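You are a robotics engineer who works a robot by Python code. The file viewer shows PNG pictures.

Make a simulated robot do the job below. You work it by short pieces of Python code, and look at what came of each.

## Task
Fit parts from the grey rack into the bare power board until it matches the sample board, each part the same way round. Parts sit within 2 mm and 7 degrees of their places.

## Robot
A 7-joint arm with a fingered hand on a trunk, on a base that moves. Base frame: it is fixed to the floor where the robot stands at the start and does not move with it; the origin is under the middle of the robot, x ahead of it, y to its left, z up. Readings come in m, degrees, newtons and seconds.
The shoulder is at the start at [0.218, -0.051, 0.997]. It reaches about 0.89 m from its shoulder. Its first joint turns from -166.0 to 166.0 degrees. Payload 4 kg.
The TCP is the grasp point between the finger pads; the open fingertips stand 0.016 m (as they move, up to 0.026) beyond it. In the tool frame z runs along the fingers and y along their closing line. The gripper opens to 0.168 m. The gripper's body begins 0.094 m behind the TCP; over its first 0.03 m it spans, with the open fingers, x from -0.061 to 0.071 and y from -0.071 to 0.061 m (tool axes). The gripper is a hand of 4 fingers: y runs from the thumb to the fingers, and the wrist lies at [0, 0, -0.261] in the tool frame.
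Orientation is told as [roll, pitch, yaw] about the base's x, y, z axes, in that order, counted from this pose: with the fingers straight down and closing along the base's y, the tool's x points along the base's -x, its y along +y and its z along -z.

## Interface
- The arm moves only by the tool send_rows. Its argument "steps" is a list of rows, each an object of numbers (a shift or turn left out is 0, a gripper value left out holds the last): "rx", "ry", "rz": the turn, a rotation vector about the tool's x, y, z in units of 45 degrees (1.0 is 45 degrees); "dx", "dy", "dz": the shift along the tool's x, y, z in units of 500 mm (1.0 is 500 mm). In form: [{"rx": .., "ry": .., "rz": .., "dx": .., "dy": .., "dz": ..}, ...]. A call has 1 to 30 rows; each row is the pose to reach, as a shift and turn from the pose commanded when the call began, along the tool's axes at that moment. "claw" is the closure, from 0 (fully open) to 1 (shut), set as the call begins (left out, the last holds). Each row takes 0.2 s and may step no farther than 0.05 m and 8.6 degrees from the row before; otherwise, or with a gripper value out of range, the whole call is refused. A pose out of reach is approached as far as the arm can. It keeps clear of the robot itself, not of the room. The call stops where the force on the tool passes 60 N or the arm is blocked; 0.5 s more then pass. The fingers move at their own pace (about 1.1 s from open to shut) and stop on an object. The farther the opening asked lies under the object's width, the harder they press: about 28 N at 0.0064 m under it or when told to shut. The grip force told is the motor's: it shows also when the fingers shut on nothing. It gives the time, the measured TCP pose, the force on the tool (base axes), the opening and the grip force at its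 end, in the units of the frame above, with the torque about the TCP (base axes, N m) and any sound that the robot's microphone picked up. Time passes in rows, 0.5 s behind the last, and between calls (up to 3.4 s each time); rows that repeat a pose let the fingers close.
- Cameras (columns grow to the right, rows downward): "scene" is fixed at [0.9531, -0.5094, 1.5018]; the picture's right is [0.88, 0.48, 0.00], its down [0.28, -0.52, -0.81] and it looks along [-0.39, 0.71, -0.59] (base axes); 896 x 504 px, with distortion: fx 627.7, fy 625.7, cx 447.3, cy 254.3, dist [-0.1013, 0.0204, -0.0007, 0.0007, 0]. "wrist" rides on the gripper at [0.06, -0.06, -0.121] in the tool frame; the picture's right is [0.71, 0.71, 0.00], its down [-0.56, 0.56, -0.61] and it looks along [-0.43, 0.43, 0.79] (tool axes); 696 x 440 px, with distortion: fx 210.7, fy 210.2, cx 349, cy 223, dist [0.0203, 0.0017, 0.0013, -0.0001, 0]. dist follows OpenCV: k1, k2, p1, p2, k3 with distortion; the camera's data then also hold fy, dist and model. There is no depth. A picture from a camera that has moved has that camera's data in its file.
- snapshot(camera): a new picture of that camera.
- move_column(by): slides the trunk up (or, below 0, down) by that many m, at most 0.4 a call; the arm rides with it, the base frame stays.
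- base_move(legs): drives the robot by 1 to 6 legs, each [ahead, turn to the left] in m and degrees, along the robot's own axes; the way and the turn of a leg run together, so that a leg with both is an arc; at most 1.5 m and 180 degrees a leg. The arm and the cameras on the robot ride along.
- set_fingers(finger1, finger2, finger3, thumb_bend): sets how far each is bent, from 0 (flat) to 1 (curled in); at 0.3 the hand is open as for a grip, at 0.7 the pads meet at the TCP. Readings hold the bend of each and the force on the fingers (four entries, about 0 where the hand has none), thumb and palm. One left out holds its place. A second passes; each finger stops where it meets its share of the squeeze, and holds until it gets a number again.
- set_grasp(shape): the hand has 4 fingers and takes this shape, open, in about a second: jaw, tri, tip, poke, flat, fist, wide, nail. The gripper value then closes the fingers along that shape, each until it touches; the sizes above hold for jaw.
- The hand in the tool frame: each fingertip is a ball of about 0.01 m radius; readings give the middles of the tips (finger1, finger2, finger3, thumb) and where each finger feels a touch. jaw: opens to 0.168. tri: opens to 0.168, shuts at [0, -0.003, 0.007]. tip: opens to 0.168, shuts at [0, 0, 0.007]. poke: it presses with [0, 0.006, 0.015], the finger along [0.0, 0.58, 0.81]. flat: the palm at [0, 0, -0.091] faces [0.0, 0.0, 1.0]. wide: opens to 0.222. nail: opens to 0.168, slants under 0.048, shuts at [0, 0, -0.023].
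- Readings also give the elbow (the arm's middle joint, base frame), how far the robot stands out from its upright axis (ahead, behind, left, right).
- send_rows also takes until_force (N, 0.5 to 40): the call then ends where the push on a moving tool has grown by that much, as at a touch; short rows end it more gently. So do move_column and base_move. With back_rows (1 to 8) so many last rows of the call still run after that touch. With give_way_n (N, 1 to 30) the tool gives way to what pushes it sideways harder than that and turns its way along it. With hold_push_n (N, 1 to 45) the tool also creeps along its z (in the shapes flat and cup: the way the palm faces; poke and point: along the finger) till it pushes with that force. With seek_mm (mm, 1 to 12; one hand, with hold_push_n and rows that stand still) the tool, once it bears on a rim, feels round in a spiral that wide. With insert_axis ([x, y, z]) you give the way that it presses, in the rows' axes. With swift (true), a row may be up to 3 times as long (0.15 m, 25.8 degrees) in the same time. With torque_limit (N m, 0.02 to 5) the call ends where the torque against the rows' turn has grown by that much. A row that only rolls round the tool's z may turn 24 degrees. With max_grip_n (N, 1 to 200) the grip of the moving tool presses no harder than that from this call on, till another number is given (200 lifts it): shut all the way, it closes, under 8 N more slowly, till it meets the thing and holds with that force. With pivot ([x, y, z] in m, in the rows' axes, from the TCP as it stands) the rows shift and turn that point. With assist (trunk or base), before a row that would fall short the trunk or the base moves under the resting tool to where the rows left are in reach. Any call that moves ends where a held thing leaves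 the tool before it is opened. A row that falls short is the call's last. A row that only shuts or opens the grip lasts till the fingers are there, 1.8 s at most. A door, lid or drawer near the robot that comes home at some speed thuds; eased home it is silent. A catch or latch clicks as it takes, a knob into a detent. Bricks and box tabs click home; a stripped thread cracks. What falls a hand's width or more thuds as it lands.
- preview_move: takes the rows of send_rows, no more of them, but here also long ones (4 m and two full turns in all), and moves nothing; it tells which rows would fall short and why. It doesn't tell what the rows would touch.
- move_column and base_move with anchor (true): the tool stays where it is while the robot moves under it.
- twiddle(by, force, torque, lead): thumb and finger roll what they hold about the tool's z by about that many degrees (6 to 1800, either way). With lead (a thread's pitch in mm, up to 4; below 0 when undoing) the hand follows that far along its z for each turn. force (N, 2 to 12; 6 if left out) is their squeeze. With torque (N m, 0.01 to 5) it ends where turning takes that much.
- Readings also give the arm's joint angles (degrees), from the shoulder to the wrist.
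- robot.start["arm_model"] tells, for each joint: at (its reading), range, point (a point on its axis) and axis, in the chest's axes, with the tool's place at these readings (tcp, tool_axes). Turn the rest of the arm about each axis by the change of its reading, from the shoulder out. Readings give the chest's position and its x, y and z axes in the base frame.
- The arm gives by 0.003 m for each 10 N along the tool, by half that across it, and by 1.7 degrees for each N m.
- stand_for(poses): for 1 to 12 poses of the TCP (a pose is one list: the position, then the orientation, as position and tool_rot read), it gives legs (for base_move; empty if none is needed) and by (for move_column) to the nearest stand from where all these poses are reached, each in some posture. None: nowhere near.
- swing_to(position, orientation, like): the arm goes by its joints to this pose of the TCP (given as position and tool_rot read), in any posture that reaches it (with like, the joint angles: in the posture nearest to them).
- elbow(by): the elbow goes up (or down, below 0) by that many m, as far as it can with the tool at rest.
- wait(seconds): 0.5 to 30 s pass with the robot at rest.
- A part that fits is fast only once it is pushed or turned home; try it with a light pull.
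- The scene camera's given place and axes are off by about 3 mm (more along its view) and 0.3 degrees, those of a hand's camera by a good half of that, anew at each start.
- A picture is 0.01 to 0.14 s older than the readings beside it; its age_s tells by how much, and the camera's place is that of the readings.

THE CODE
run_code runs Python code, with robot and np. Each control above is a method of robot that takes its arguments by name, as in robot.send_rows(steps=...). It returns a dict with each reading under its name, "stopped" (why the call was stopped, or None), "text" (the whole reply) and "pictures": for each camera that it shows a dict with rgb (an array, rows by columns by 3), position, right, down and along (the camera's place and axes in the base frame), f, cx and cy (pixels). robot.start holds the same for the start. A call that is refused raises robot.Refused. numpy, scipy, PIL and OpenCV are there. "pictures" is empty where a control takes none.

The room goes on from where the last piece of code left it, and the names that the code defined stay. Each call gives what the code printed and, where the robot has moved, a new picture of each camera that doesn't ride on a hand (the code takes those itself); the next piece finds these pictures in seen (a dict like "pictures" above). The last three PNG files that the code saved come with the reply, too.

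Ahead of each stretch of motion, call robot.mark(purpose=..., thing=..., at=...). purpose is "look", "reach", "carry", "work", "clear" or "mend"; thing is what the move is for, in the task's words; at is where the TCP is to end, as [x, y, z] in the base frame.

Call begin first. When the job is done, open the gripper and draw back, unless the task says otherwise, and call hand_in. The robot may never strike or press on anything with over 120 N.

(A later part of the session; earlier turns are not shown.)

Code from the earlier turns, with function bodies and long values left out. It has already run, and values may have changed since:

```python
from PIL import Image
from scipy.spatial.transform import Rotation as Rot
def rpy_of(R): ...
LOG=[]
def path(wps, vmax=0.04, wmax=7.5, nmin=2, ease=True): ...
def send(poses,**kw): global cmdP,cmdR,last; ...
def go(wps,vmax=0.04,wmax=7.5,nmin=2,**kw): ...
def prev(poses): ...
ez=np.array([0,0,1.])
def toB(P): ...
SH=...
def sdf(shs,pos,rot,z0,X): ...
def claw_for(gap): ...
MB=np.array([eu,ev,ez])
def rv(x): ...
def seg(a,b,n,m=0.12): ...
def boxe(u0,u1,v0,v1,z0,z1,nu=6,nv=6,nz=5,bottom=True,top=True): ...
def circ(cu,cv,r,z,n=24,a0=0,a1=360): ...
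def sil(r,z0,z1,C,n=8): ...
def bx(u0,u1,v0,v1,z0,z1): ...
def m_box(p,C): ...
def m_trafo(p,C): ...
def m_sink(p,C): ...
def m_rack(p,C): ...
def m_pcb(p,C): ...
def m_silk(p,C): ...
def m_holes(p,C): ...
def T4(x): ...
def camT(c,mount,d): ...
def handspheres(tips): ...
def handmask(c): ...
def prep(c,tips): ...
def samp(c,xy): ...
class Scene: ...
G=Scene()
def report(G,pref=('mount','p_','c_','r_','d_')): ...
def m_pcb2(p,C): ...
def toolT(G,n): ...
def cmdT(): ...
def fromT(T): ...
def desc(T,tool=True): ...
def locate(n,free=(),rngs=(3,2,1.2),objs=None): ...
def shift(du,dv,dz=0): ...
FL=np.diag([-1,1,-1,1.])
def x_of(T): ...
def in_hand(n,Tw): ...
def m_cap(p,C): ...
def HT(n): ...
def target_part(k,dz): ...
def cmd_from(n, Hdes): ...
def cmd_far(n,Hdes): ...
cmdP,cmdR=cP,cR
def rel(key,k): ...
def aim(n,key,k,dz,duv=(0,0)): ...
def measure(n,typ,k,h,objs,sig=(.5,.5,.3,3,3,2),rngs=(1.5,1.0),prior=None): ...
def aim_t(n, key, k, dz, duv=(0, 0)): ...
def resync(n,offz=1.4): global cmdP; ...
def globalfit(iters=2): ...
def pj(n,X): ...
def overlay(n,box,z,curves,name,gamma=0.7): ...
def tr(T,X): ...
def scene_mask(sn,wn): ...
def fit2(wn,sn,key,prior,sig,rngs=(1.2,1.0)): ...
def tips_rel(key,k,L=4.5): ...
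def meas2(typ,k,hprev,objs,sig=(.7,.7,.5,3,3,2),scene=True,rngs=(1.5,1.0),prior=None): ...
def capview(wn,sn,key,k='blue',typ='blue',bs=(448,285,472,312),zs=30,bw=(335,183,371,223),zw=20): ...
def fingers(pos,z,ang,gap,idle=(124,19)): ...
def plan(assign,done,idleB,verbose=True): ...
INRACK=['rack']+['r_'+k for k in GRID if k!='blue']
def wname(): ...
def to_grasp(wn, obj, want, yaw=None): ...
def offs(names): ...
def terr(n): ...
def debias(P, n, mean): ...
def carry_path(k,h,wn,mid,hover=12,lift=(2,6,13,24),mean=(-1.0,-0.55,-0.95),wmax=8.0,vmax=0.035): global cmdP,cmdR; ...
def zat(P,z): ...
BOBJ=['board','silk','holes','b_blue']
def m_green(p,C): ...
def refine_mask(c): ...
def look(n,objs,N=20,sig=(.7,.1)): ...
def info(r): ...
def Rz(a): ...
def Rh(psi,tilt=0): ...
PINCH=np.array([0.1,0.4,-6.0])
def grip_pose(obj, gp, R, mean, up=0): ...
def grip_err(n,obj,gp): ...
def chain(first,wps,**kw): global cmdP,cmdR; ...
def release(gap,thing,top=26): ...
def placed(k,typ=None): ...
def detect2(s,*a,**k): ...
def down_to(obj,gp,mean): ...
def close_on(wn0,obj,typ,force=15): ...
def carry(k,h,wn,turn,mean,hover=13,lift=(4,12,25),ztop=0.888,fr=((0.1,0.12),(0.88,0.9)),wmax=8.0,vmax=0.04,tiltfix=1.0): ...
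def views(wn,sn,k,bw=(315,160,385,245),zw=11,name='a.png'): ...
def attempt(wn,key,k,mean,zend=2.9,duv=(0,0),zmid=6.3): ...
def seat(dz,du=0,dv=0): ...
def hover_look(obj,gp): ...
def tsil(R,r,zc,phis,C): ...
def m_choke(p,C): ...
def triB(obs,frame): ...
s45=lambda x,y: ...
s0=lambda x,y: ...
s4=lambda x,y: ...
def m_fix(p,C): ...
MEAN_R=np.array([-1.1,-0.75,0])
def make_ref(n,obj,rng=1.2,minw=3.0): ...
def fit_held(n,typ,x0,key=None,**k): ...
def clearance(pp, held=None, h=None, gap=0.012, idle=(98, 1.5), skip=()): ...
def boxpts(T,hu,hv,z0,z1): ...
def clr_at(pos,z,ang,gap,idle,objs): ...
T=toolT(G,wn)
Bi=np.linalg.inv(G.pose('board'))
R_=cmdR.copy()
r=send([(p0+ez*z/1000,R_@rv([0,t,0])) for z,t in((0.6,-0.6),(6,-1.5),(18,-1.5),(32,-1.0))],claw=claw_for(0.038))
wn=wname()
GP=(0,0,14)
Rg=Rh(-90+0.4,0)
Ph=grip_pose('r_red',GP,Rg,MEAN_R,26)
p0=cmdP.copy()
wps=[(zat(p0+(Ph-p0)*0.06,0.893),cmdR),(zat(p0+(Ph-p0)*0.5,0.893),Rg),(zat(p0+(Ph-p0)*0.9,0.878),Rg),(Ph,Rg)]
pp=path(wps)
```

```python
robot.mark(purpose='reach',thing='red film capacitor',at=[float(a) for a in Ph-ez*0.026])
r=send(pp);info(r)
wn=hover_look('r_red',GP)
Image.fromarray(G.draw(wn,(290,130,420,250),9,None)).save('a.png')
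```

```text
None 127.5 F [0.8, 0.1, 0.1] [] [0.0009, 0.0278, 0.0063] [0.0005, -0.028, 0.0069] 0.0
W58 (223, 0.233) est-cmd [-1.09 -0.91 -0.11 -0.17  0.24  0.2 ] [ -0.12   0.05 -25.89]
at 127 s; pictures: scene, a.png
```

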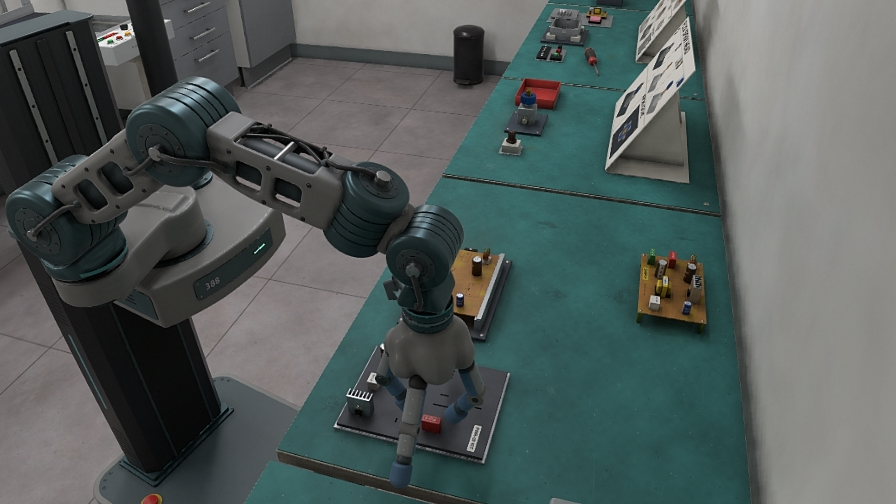

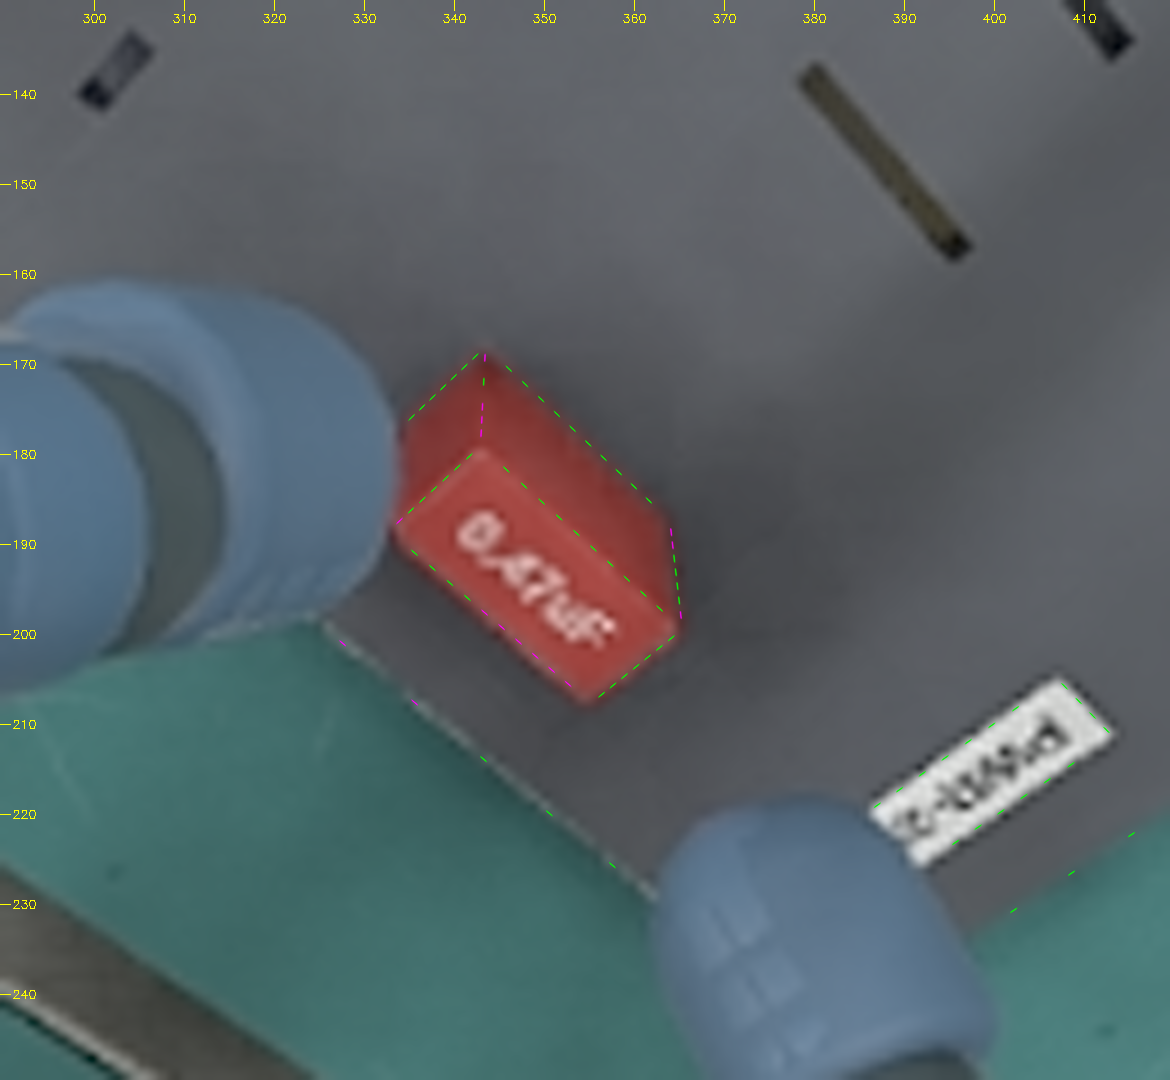

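```python
wn,e=down_to('r_red',GP,MEAN_R)
Image.fromarray(G.draw(wn,(300,160,400,260),10,None)).save('a.png')
```

```text
None 128.8 F [0.4, -0.3, -0.7] [] [0.0009, 0.0278, 0.0063] [0.0005, -0.028, 0.0069] 0.1
W59 (203, 0.26) est-cmd [-1.55  0.08 -1.01 -0.17  0.06  0.2 ] grip err [0.84 0.46 1.01]
at 129 s; pictures: scene, a.png
```

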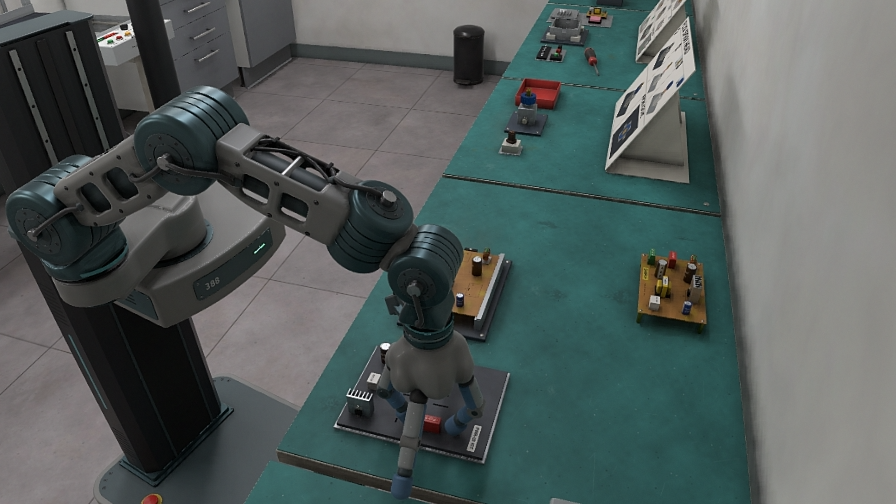

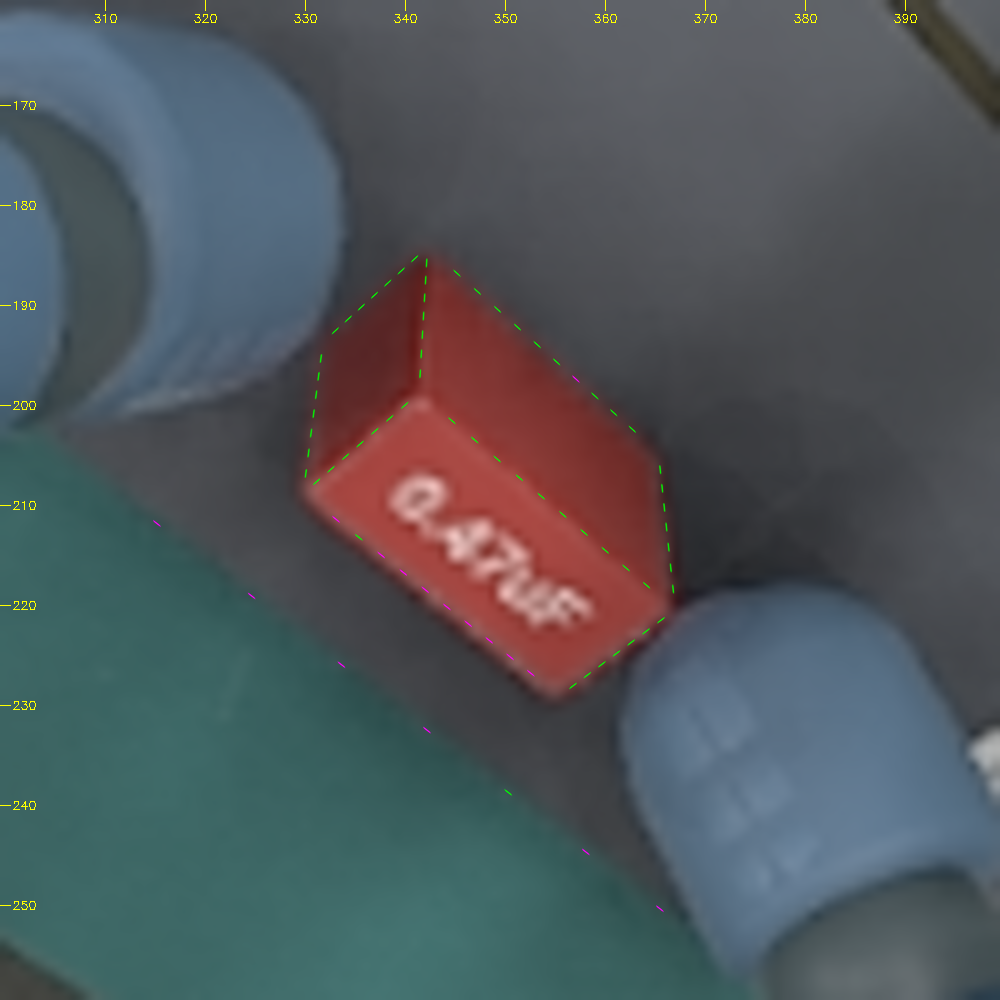

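```python
wn0=wn
h0,h,wn=close_on(wn,'r_red','red')
Image.fromarray(G.draw(wn,(300,160,400,260),10,None)).save('a.png')
pp=carry('red',h,wn,-90,(-1.0,-0.7,-0.4),hover=12,ztop=0.897,fr=((0.1,0.12),(0.92,0.92)));print(clearance(pp,True,h,gap=0.0256));prev(pp)
```

```text
before [  0.9    0.88 -18.99  -0.09  -0.16 179.73]
None 130.3 F [-0.4, -0.1, 0.1] ['mean force: [-0.23, -0.28, 0.17]', 'touch: [-, [-0.0004, 0.014, 0.0056], -, [0.0, -0.012, 0.0055]]'] [0.0005, 0.021, 0.006] [-0.0001, -0.0175, 0.0062] 14.6
[0.15, 0.65, 0.15, 0.65] [0.0, 12.8, 0.0, 0.0, 12.9, 0.0]
W60 (135, 0.192)
h_W60 [  1.14   1.93 -18.3   -1.3    0.06 179.9 ] sd [0.12 0.22 0.26 0.44 0.22 0.32] 42 0.199
in rack [-0.36 -1.2   1.   -1.31  0.14  0.11]
rest of turn [1.38 0.28 0.6 ]
17 [ 1.45 72.04  0.86] [  -1.38    0.27 -167.6 ]
{'r_capA': 39.6, 'r_purple': 33.3, 'r_relay': 57.7, 'r_sink': 31.9, 'b_blue': 20.3, 'b_green': 17.3, 'b_trafo': 21.9, 'b_c2': 10.7, 'b_choke': 18.7}
every row is in reach
fingertips at the last pose, as now bent (base frame): [[0.661, 0.326, 0.868], [0.556, 0.282, 0.857], [0.442, 0.278, 0.866], [0.548, 0.32, 0.858]]
at 130 s; pictures: scene, a.png
```

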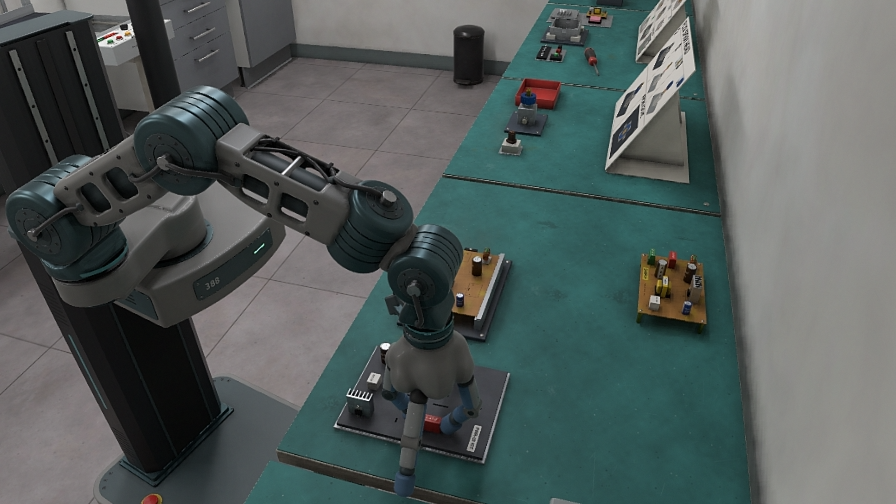

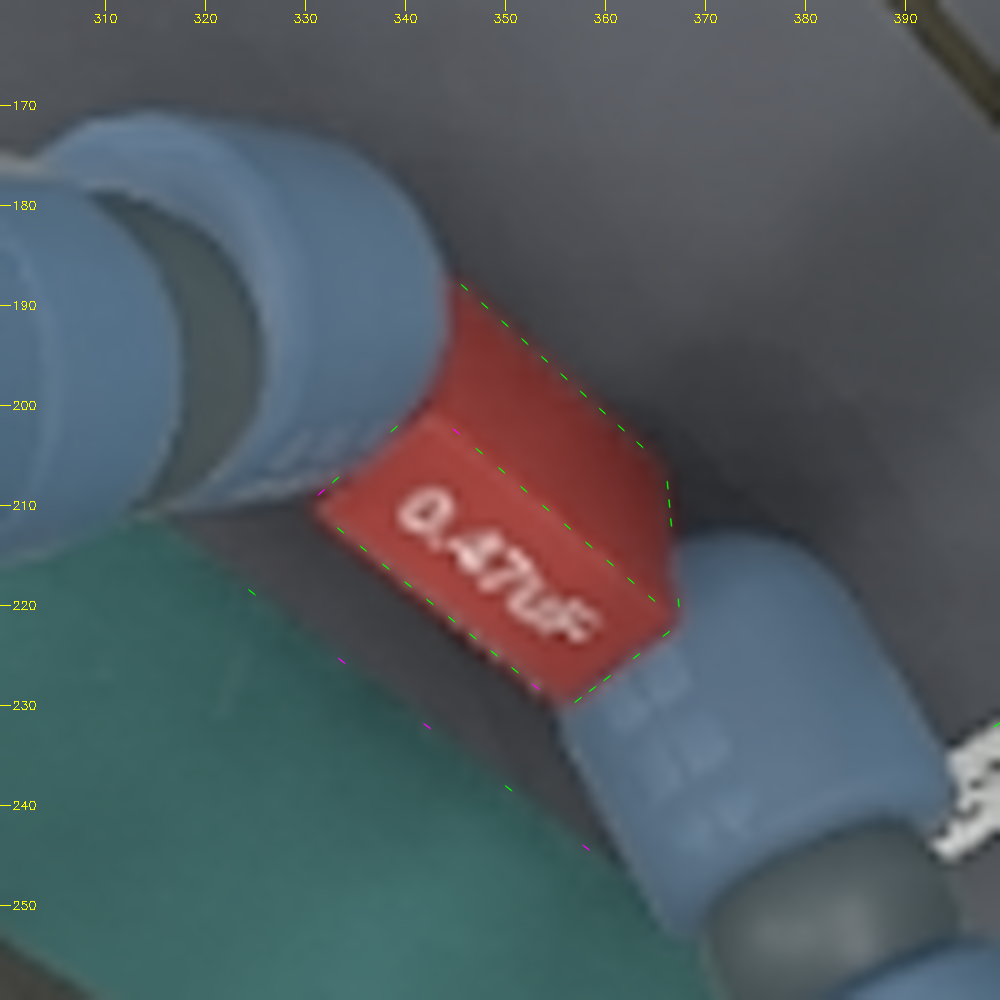

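```python
robot.mark(purpose='carry',thing='red film capacitor',at=[float(a) for a in pp[-1][0]-ez*0.012])
r=send(pp);info(r)
OB=[o for o in BOBJ if o!='board']
h1,wn,sn,key=meas2('red','red',h,OB,sig=(.7,.7,.6,3,3,2),rngs=(2,1.2,1.0),scene=True)
views(wn,sn,'red',bw=(305,155,385,240))
```

```text
None 134.2 F [0.4, 0.0, -0.8] ['touch: [-, [-0.0007, 0.0135, 0.0067], -, [0.0007, -0.012, 0.0066]]'] [0.0005, 0.021, 0.006] [-0.0001, -0.0175, 0.0062] 15.1
h_W61 [  1.28   1.86 -18.71   0.34  -1.1  180.13] sd [0.16 0.26 0.35 0.36 0.21 0.29] 50 0.16
   wrist only [ 0.92  0.42 11.15  1.93 -0.86  0.3 ] (61, 0.187)
h_W61 [  1.29   1.86 -18.72   0.36  -1.11 180.12] sd [0.16 0.26 0.35 0.36 0.21 0.29] [('W61', 49, 0.19), ('S61', 1, 0.0)]
W61 est-cmd [ 0.17 -0.47 -0.84 -0.29 -0.31  0.08] REL [ 0.92  0.42 11.14  1.95 -0.87  0.29] tips [0.99 0.57 6.64]
at 134 s; pictures: scene, a.png
```

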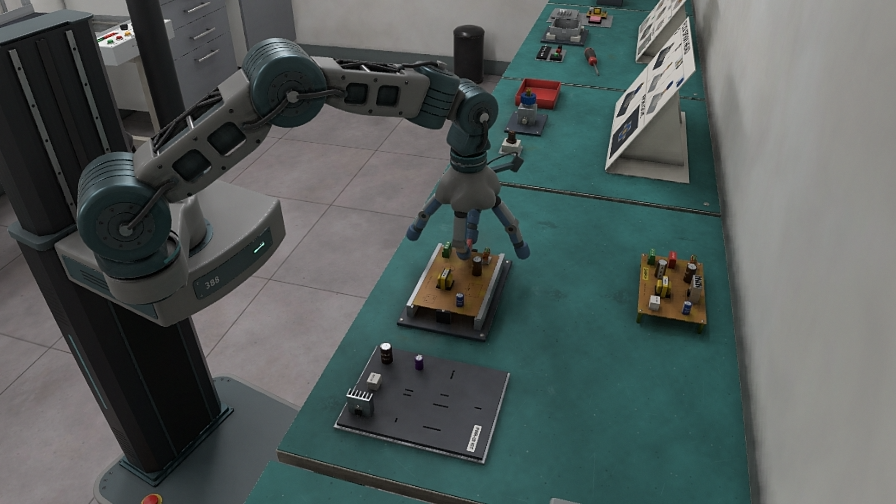

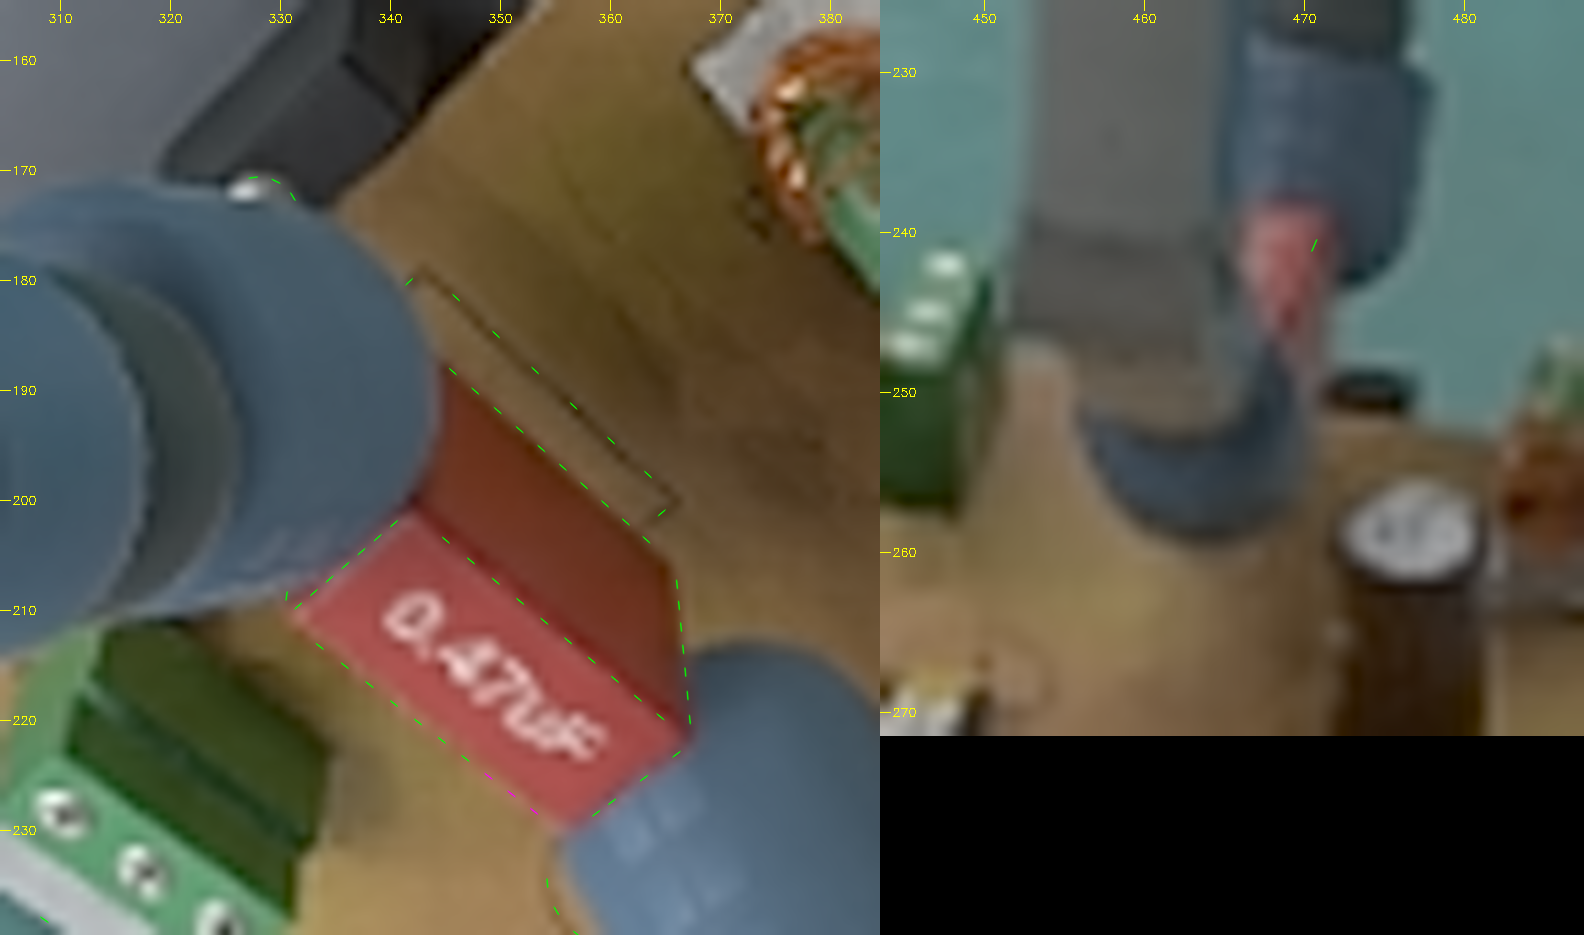

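```python
print(locate(wn,objs=OB),G.sd['c_'+wn],desc(toolT(G,wn))-desc(cmdT()),rel(key,'red'))
print([(o['o'],len(o['i']),round(float(np.mean(G.res(o))),2),round(float(np.std(G.res(o))),2)) for o in G.obs if o['n']==wn])
Image.fromarray(G.draw(wn,(230,90,530,340),5,None)).save('a.png')
print(locate(wn,objs=BOBJ),G.sd['c_'+wn],desc(toolT(G,wn))-desc(cmdT()),rel(key,'red'))
print(r['position'],r['tool_rot'],cmdP,rpy_of(cmdR))
```

```text
(62, 0.188) [0.2  0.23 0.09 0.07 0.06 0.05] [ 0.17 -0.48 -0.84 -0.29 -0.32  0.09] [ 0.92  0.41 11.14  1.95 -0.86  0.3 ]
[('silk', 19, 0.25, 0.4), ('holes', 2, -0.0, 0.04), ('fix', 41, -0.07, 0.23), ('h_W61', 50, -0.03, 0.19)]
(62, 0.188) [0.2  0.23 0.09 0.07 0.06 0.05] [ 0.17 -0.48 -0.84 -0.29 -0.32  0.09] [ 0.92  0.41 11.14  1.95 -0.86  0.3 ]
[0.5515, 0.3036, 0.8633] [-1.6, 0.0, -167.5] [0.55 0.3  0.86] [  -1.38    0.27 -167.6 ]
at 134 s; pictures: a.png
```

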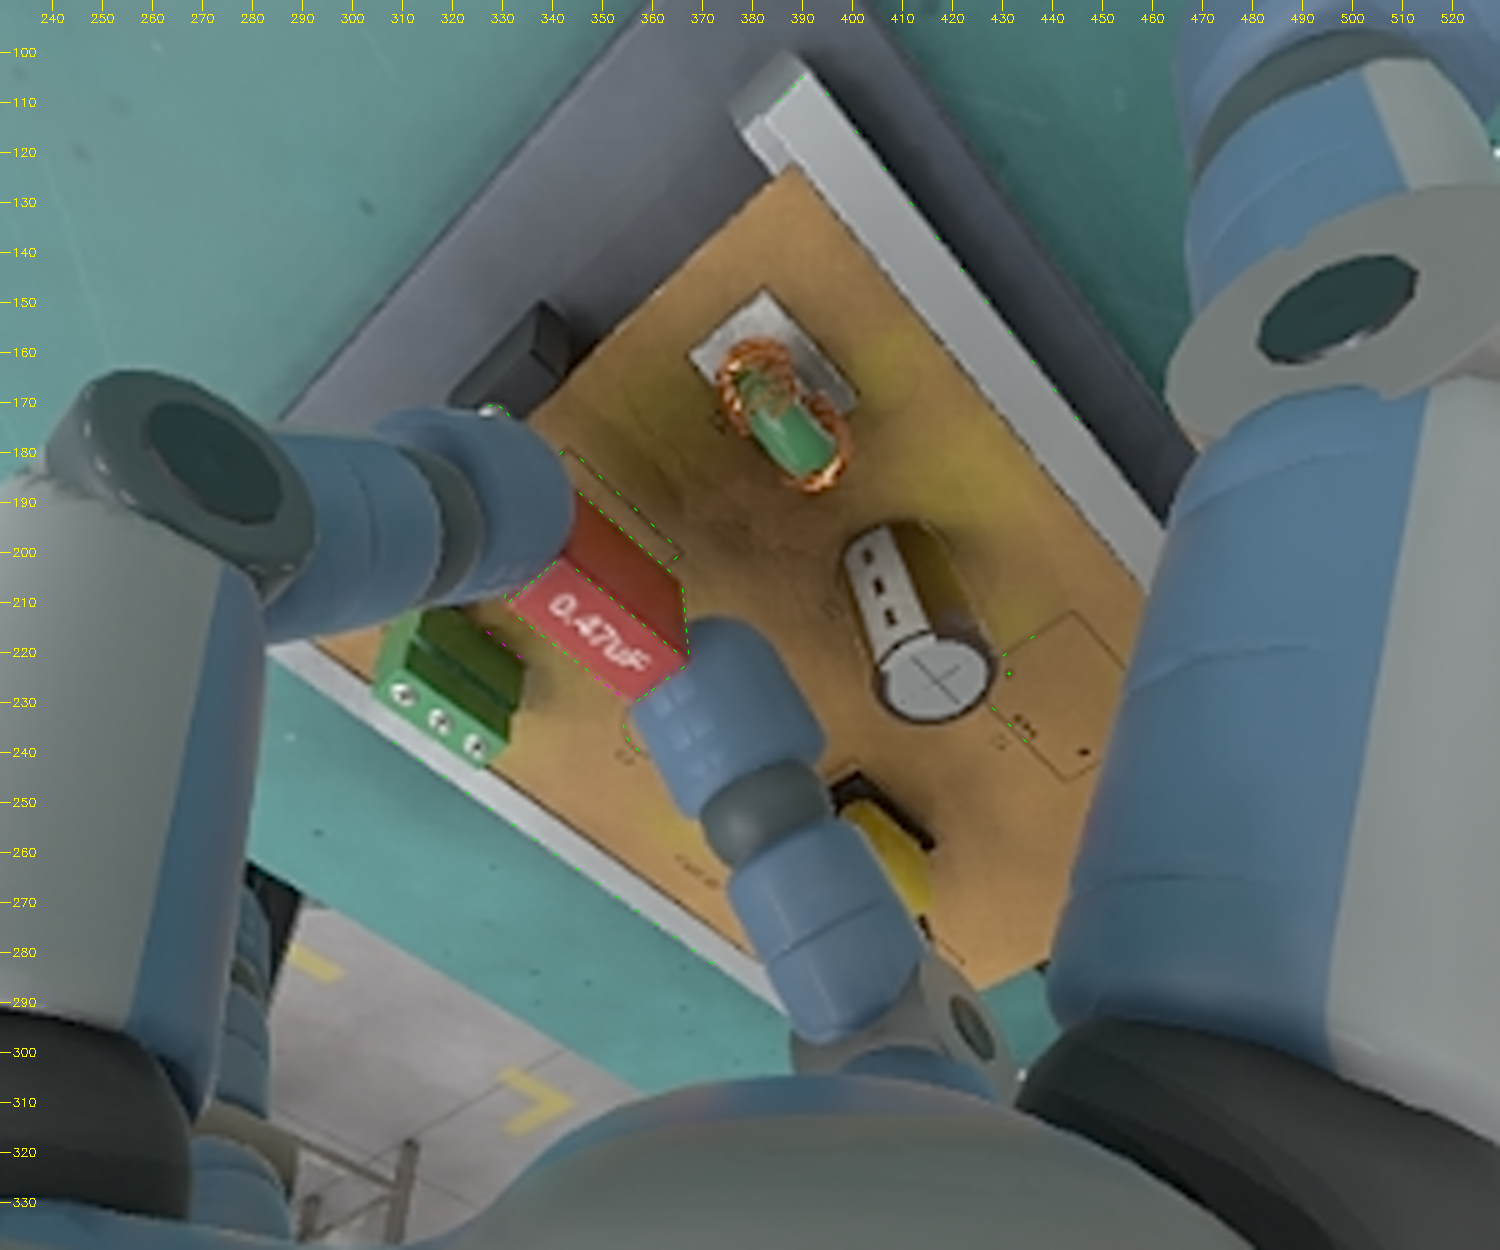

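```python
def aim_r(n,key,k,dz,frac=1.0,duv=(0,0)):
    # take out (a share of) the tilt and yaw, and bring the pin tips over the holes
    Tb=target_part(k,0);T=np.linalg.inv(Tb)@G.pose(key)
    rvv=Rot.from_matrix(T[:3,:3]).as_rotvec(degrees=True);Rn=rv(rvv*(1-np.array(frac)))
    Tn=np.eye(4);Tn[:3,:3]=Rn;tip=Rn@[0,0,-4.];o=Tb[:3,:3].T@G.pose('board')[:3,:3]@[duv[0],duv[1],0];Tn[:3,3]=[o[0]-tip[0],o[1]-tip[1],dz]
    D=Tb@Tn@np.linalg.inv(G.pose(key));Te=toolT(G,n);Tc=G.cams[n][0]['cmd'];Tn2=D@Te
    out=Tc.copy();out[:3,:3]=D[:3,:3]@Tc[:3,:3];out[:3,3]=Tc[:3,3]+Tn2[:3,3]-Te[:3,3];return fromT(out)
P1,R1=aim_r(wn,key,'red',6.6,frac=(0.6,0.6,1.0));P1=debias(P1,wn,(-0.2,-0.55,-0.7))
print((toB(P1)-toB(cmdP))*[1,1,1000],rpy_of(R1))
robot.mark(purpose='carry',thing='red film capacitor',at=[float(a) for a in P1-ez*0.0066])
r=go([(P1,R1)],vmax=0.003);info(r)
h2,wn,sn,key=meas2('red','red',h1,OB,sig=(.7,.7,.6,3,3,2),rngs=(2,1.2,1.0),scene=False)
views(wn,sn,'red',bw=(305,155,385,240))
```

```text
[-0.39  0.01 -4.71] [  -0.21   -0.24 -167.9 ]
None 135.5 F [-0.1, -0.2, -0.1] ['touch: [-, [0.0001, 0.0145, 0.006], -, [0.0002, -0.0125, 0.0067]]'] [0.0005, 0.021, 0.006] [-0.0001, -0.0175, 0.0062] 14.9
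h_W62 [  1.13   1.78 -18.56   0.34  -1.37 179.79] sd [0.17 0.26 0.35 0.38 0.24 0.27] 50 0.22
   wrist only [-0.04 -0.48  6.28  0.33 -1.1  -0.43] (56, 0.193)
W62 est-cmd [-0.54 -0.89 -1.19  0.14  0.18 -0.02] REL [-0.04 -0.48  6.28  0.33 -1.1  -0.43] tips [ 0.05 -0.45  1.78]
at 136 s; pictures: scene, a.png
```

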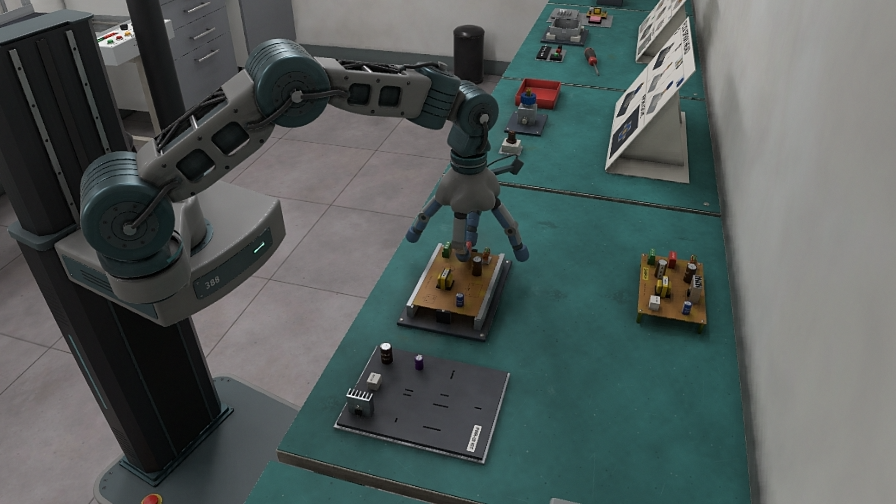

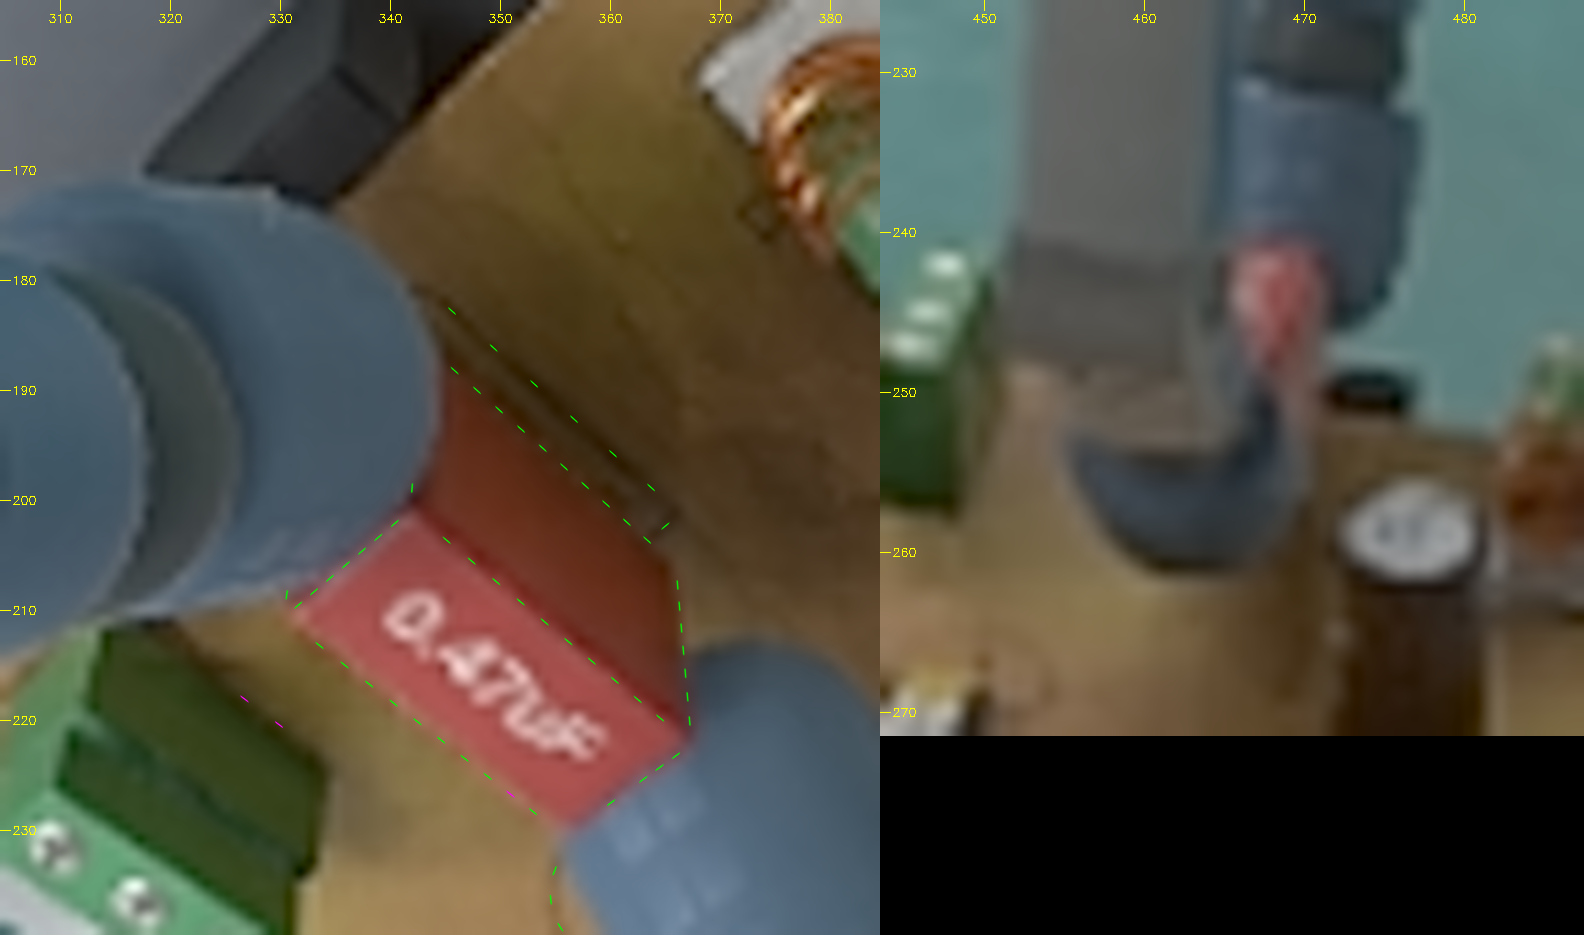

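```python
r=attempt(wn,key,'red',(-0.45,-0.8,-1.0))
h3,wn,sn,key=meas2('red','red',h2,OB,sig=(.7,.7,.8,3,3,2),rngs=(2,1.2,1.0),scene=False)
views(wn,sn,'red',bw=(305,155,385,240))
```

```text
shift [-0.13  0.36 -0.19] [np.float64(6.278083613790727), np.float64(4.589041806895364), 2.9, 2.9, 2.9]
None 136.6 F [0.3, -0.6, 0.0] ['mean force: [0.41, -0.19, 0.02]', 'touch: [-, [0.0002, 0.0146, 0.0065], -, [0.0012, -0.0122, 0.0059]]'] [0.0005, 0.021, 0.006] [-0.0001, -0.0175, 0.0062] 15.2
h_W63 [  1.18   2.25 -18.75  -0.49  -1.47 180.29] sd [0.18 0.28 0.38 0.41 0.25 0.28] 48 0.149
   wrist only [-0.52 -1.17  2.6  -0.4  -1.21  0.07] (50, 0.153)
W63 est-cmd [-0.85 -1.52 -1.1   0.05  0.19 -0.02] REL [-0.52 -1.17  2.6  -0.4  -1.21  0.07] tips [-0.42 -1.2  -1.9 ]
at 137 s; pictures: scene, a.png
```

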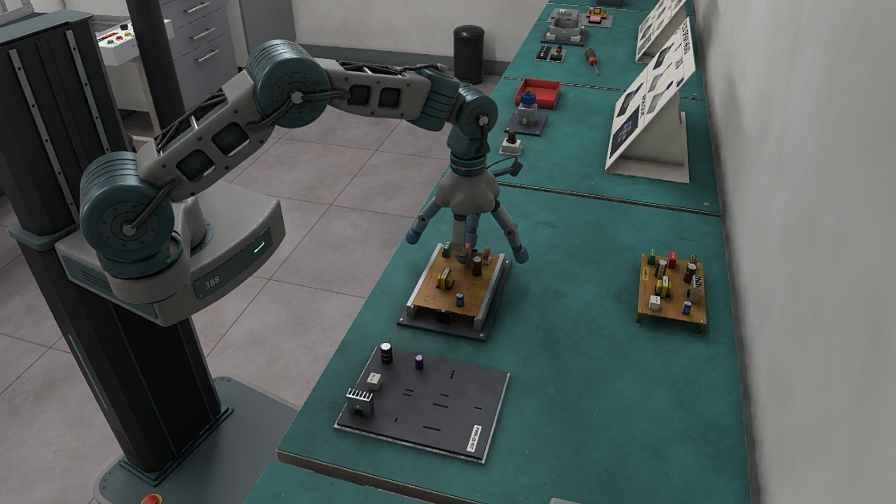

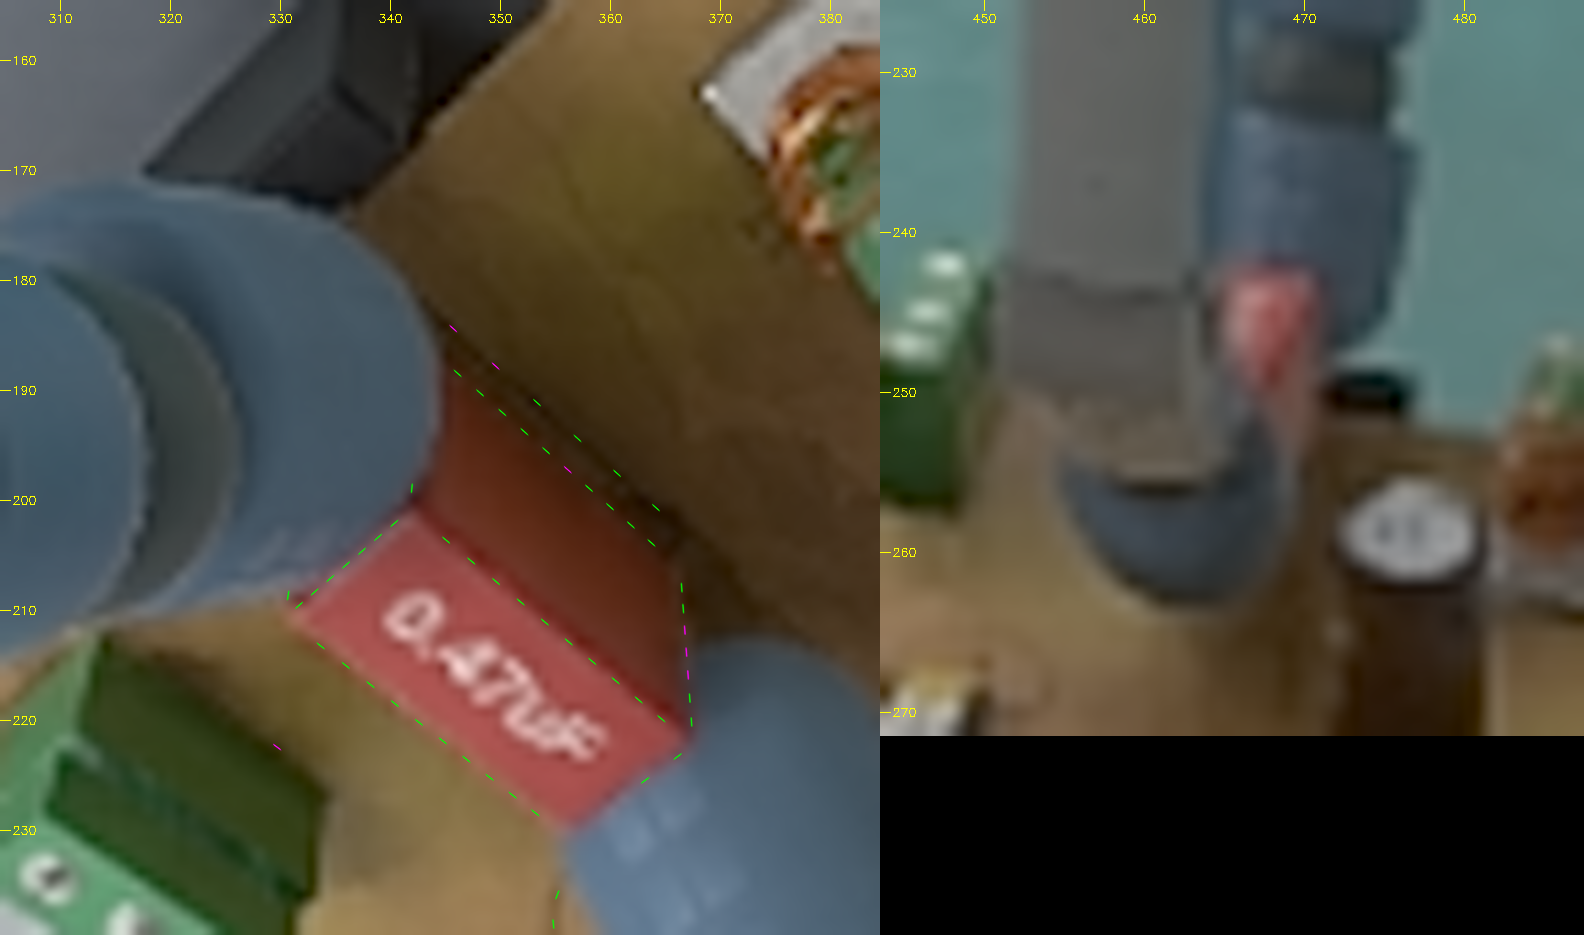

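```python
robot.mark(purpose='work',thing='red film capacitor',at=[float(a) for a in shift(0.2,0.2,-3.8)])
r=seat(3.8,0.2,0.2)
h4,wn,sn,key=meas2('red','red',h2,OB,sig=(.7,.7,.8,3,3,2),rngs=(2,1.2,1.0),scene=False)
views(wn,sn,'red',bw=(305,155,385,240))
```

```text
None 137.5 F [-0.3, 1.2, 1.1] ['mean force: [0.24, 0.49, 1.38]', 'touch: [-, [0.0001, 0.0141, 0.0065], -, [0.0002, -0.0112, 0.0063]]'] [0.0005, 0.021, 0.006] [-0.0001, -0.0175, 0.0062] 15.2
h_W64 [  0.92   2.08 -18.29  -0.69  -1.75 180.1 ] sd [0.17 0.27 0.38 0.39 0.23 0.27] 47 0.109
   wrist only [-0.28 -0.98 -0.21 -0.57 -1.43 -0.05] (51, 0.163)
W64 est-cmd [-1.06 -1.7  -0.57  0.01  0.13  0.05] REL [-0.28 -0.98 -0.21 -0.57 -1.43 -0.05] tips [-0.17 -1.02 -4.71]
at 138 s; pictures: scene, a.png
```

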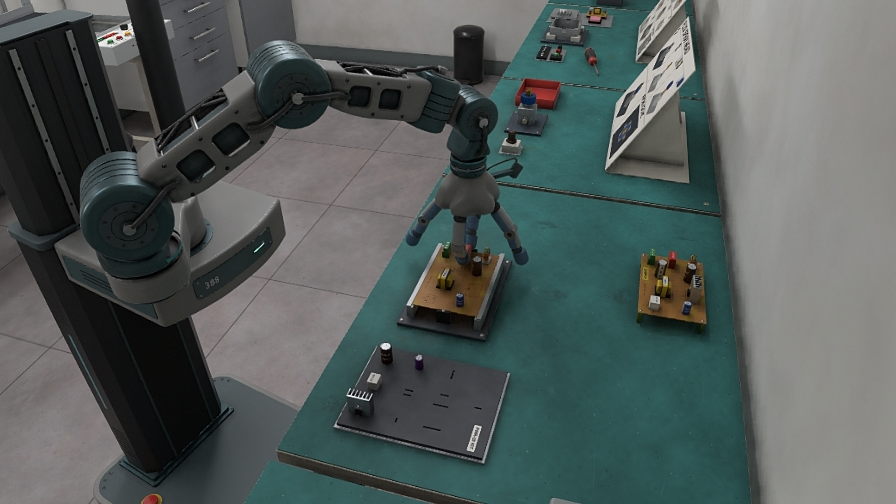

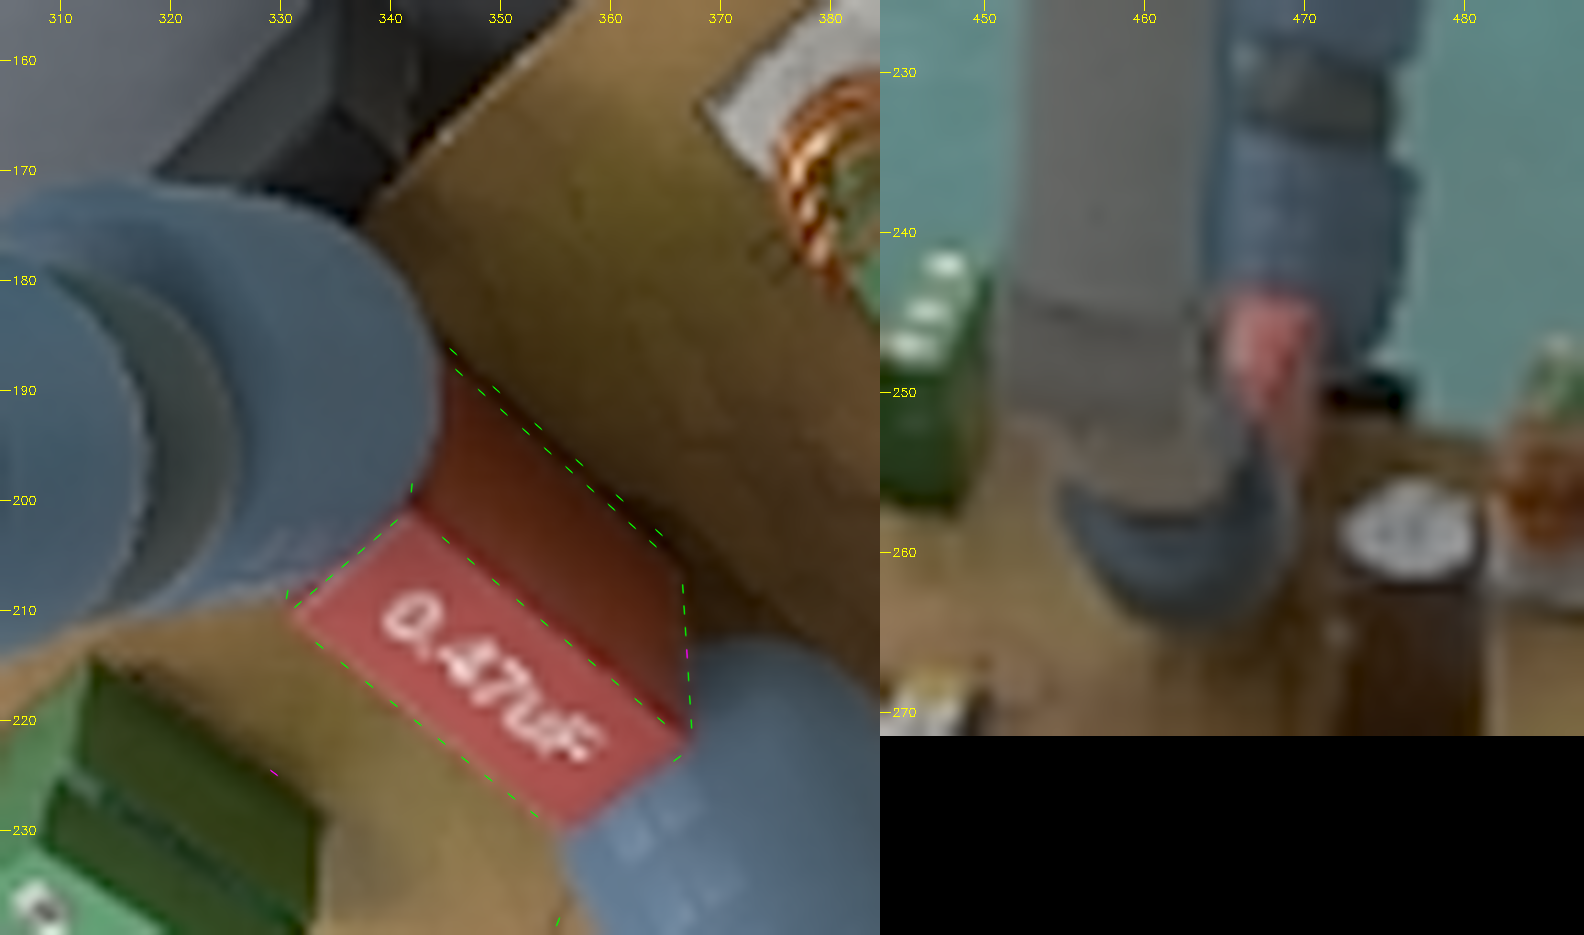

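```python
placed('red')
def pose_clear(T,gap,idles=((98,1.5),(105,5.3),(112,9),(118,14),(124,19)),skip=()):
    # T: hand frame (z up) in B
    worst={};low=[]
    for idle in idles:
        X,Rr=fingers((0,0),-6,90,gap,idle);X=tr(T,X);low.append(round(float((X[:,2]-Rr).min()),1))
        for o in INRACK[1:]+[b for b in BOBJ if b.startswith('b_')]:
            if o in skip: continue
            k=o[2:];sh=SH['c1' if k in('capA','capB') else k];d=(sdf(sh,(0,0),0,0,tr(np.linalg.inv(G.pose(o)),X))-Rr).min();worst[o]=min(worst.get(o,99),round(float(d),1))
    return {k:v for k,v in worst.items() if v<25},min(low)
def hand_at(Tpart,gp,R):
    T=np.eye(4);T[:3,:3]=MB@R;T=T@FL;T[:3,3]=tr(Tpart,[gp])[0]-T[:3,:3]@PINCH;return T
for tilt in(-6,-4,0,4,5,6,7):
    for gp in((0,0,11),):
        Tr=hand_at(G.pose('r_relay'),gp,Rh(-90,tilt));Tb=target_part('relay',0)@np.linalg.inv(G.pose('r_relay'))@Tr
        print(tilt,'rack',pose_clear(Tr,30,skip=('r_relay',)),'board',pose_clear(Tb,30,skip=('r_relay',)))
print(G.x['r_relay'],G.x['rack'],G.x['board'],G.pose('r_relay'),target_part('relay',0))
print([k for k in G.x if not k[:2] in('c_','h_')]); print({k:G.x[k] for k in G.x if not k[:2] in('c_','h_','r_','b_')})
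```

```text
-6 rack ({'r_capA': 17.3, 'r_sink': 18.9}, 804.4) board ({'r_capA': 12.0, 'r_purple': 15.4, 'b_blue': 1.0, 'b_green': 3.2, 'b_trafo': 16.8, 'b_red': 15.2}, 825.4)
-4 rack ({'r_capA': 17.6, 'r_sink': 18.8}, 807.8) board ({'r_capA': 14.0, 'r_purple': 17.8, 'b_blue': 1.0, 'b_green': -0.2, 'b_trafo': 16.7, 'b_red': 13.3}, 828.8)
0 rack ({'r_capA': 17.6, 'r_sink': 18.8}, 813.2) board ({'r_capA': 18.3, 'r_purple': 23.1, 'b_blue': 1.1, 'b_green': -4.4, 'b_trafo': 16.6, 'b_red': 11.1}, 834.2)
4 rack ({'r_capA': 17.9, 'r_sink': 17.8}, 807.9) board ({'r_capA': 23.0, 'b_blue': 1.3, 'b_green': -8.0, 'b_trafo': 16.4, 'b_red': 10.4}, 828.8)
5 rack ({'r_capA': 18.0, 'r_sink': 17.5}, 806.1) board ({'r_capA': 24.3, 'b_blue': 1.3, 'b_green': -8.0, 'b_trafo': 16.4, 'b_red': 10.4}, 827.1)
6 rack ({'r_capA': 18.2, 'r_sink': 17.3}, 804.4) board ({'b_blue': 1.3, 'b_green': -8.0, 'b_trafo': 16.3, 'b_red': 10.4}, 825.4)
7 rack ({'r_capA': 18.4, 'r_sink': 17.0}, 802.7) board ({'b_blue': 1.4, 'b_green': -8.5, 'b_trafo': 16.3, 'b_red': 10.4}, 823.7)
Traceback (most recent call last):
  File "code97", line 17, in <module>
    print(G.x['r_relay'],G.x['rack'],G.x['board'],G.pose('r_relay'),target_part('relay',0))
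                         ~~~^^^^^^^^
KeyError: 'rack'
at 138 s; pictures: none, as the robot has not moved
```

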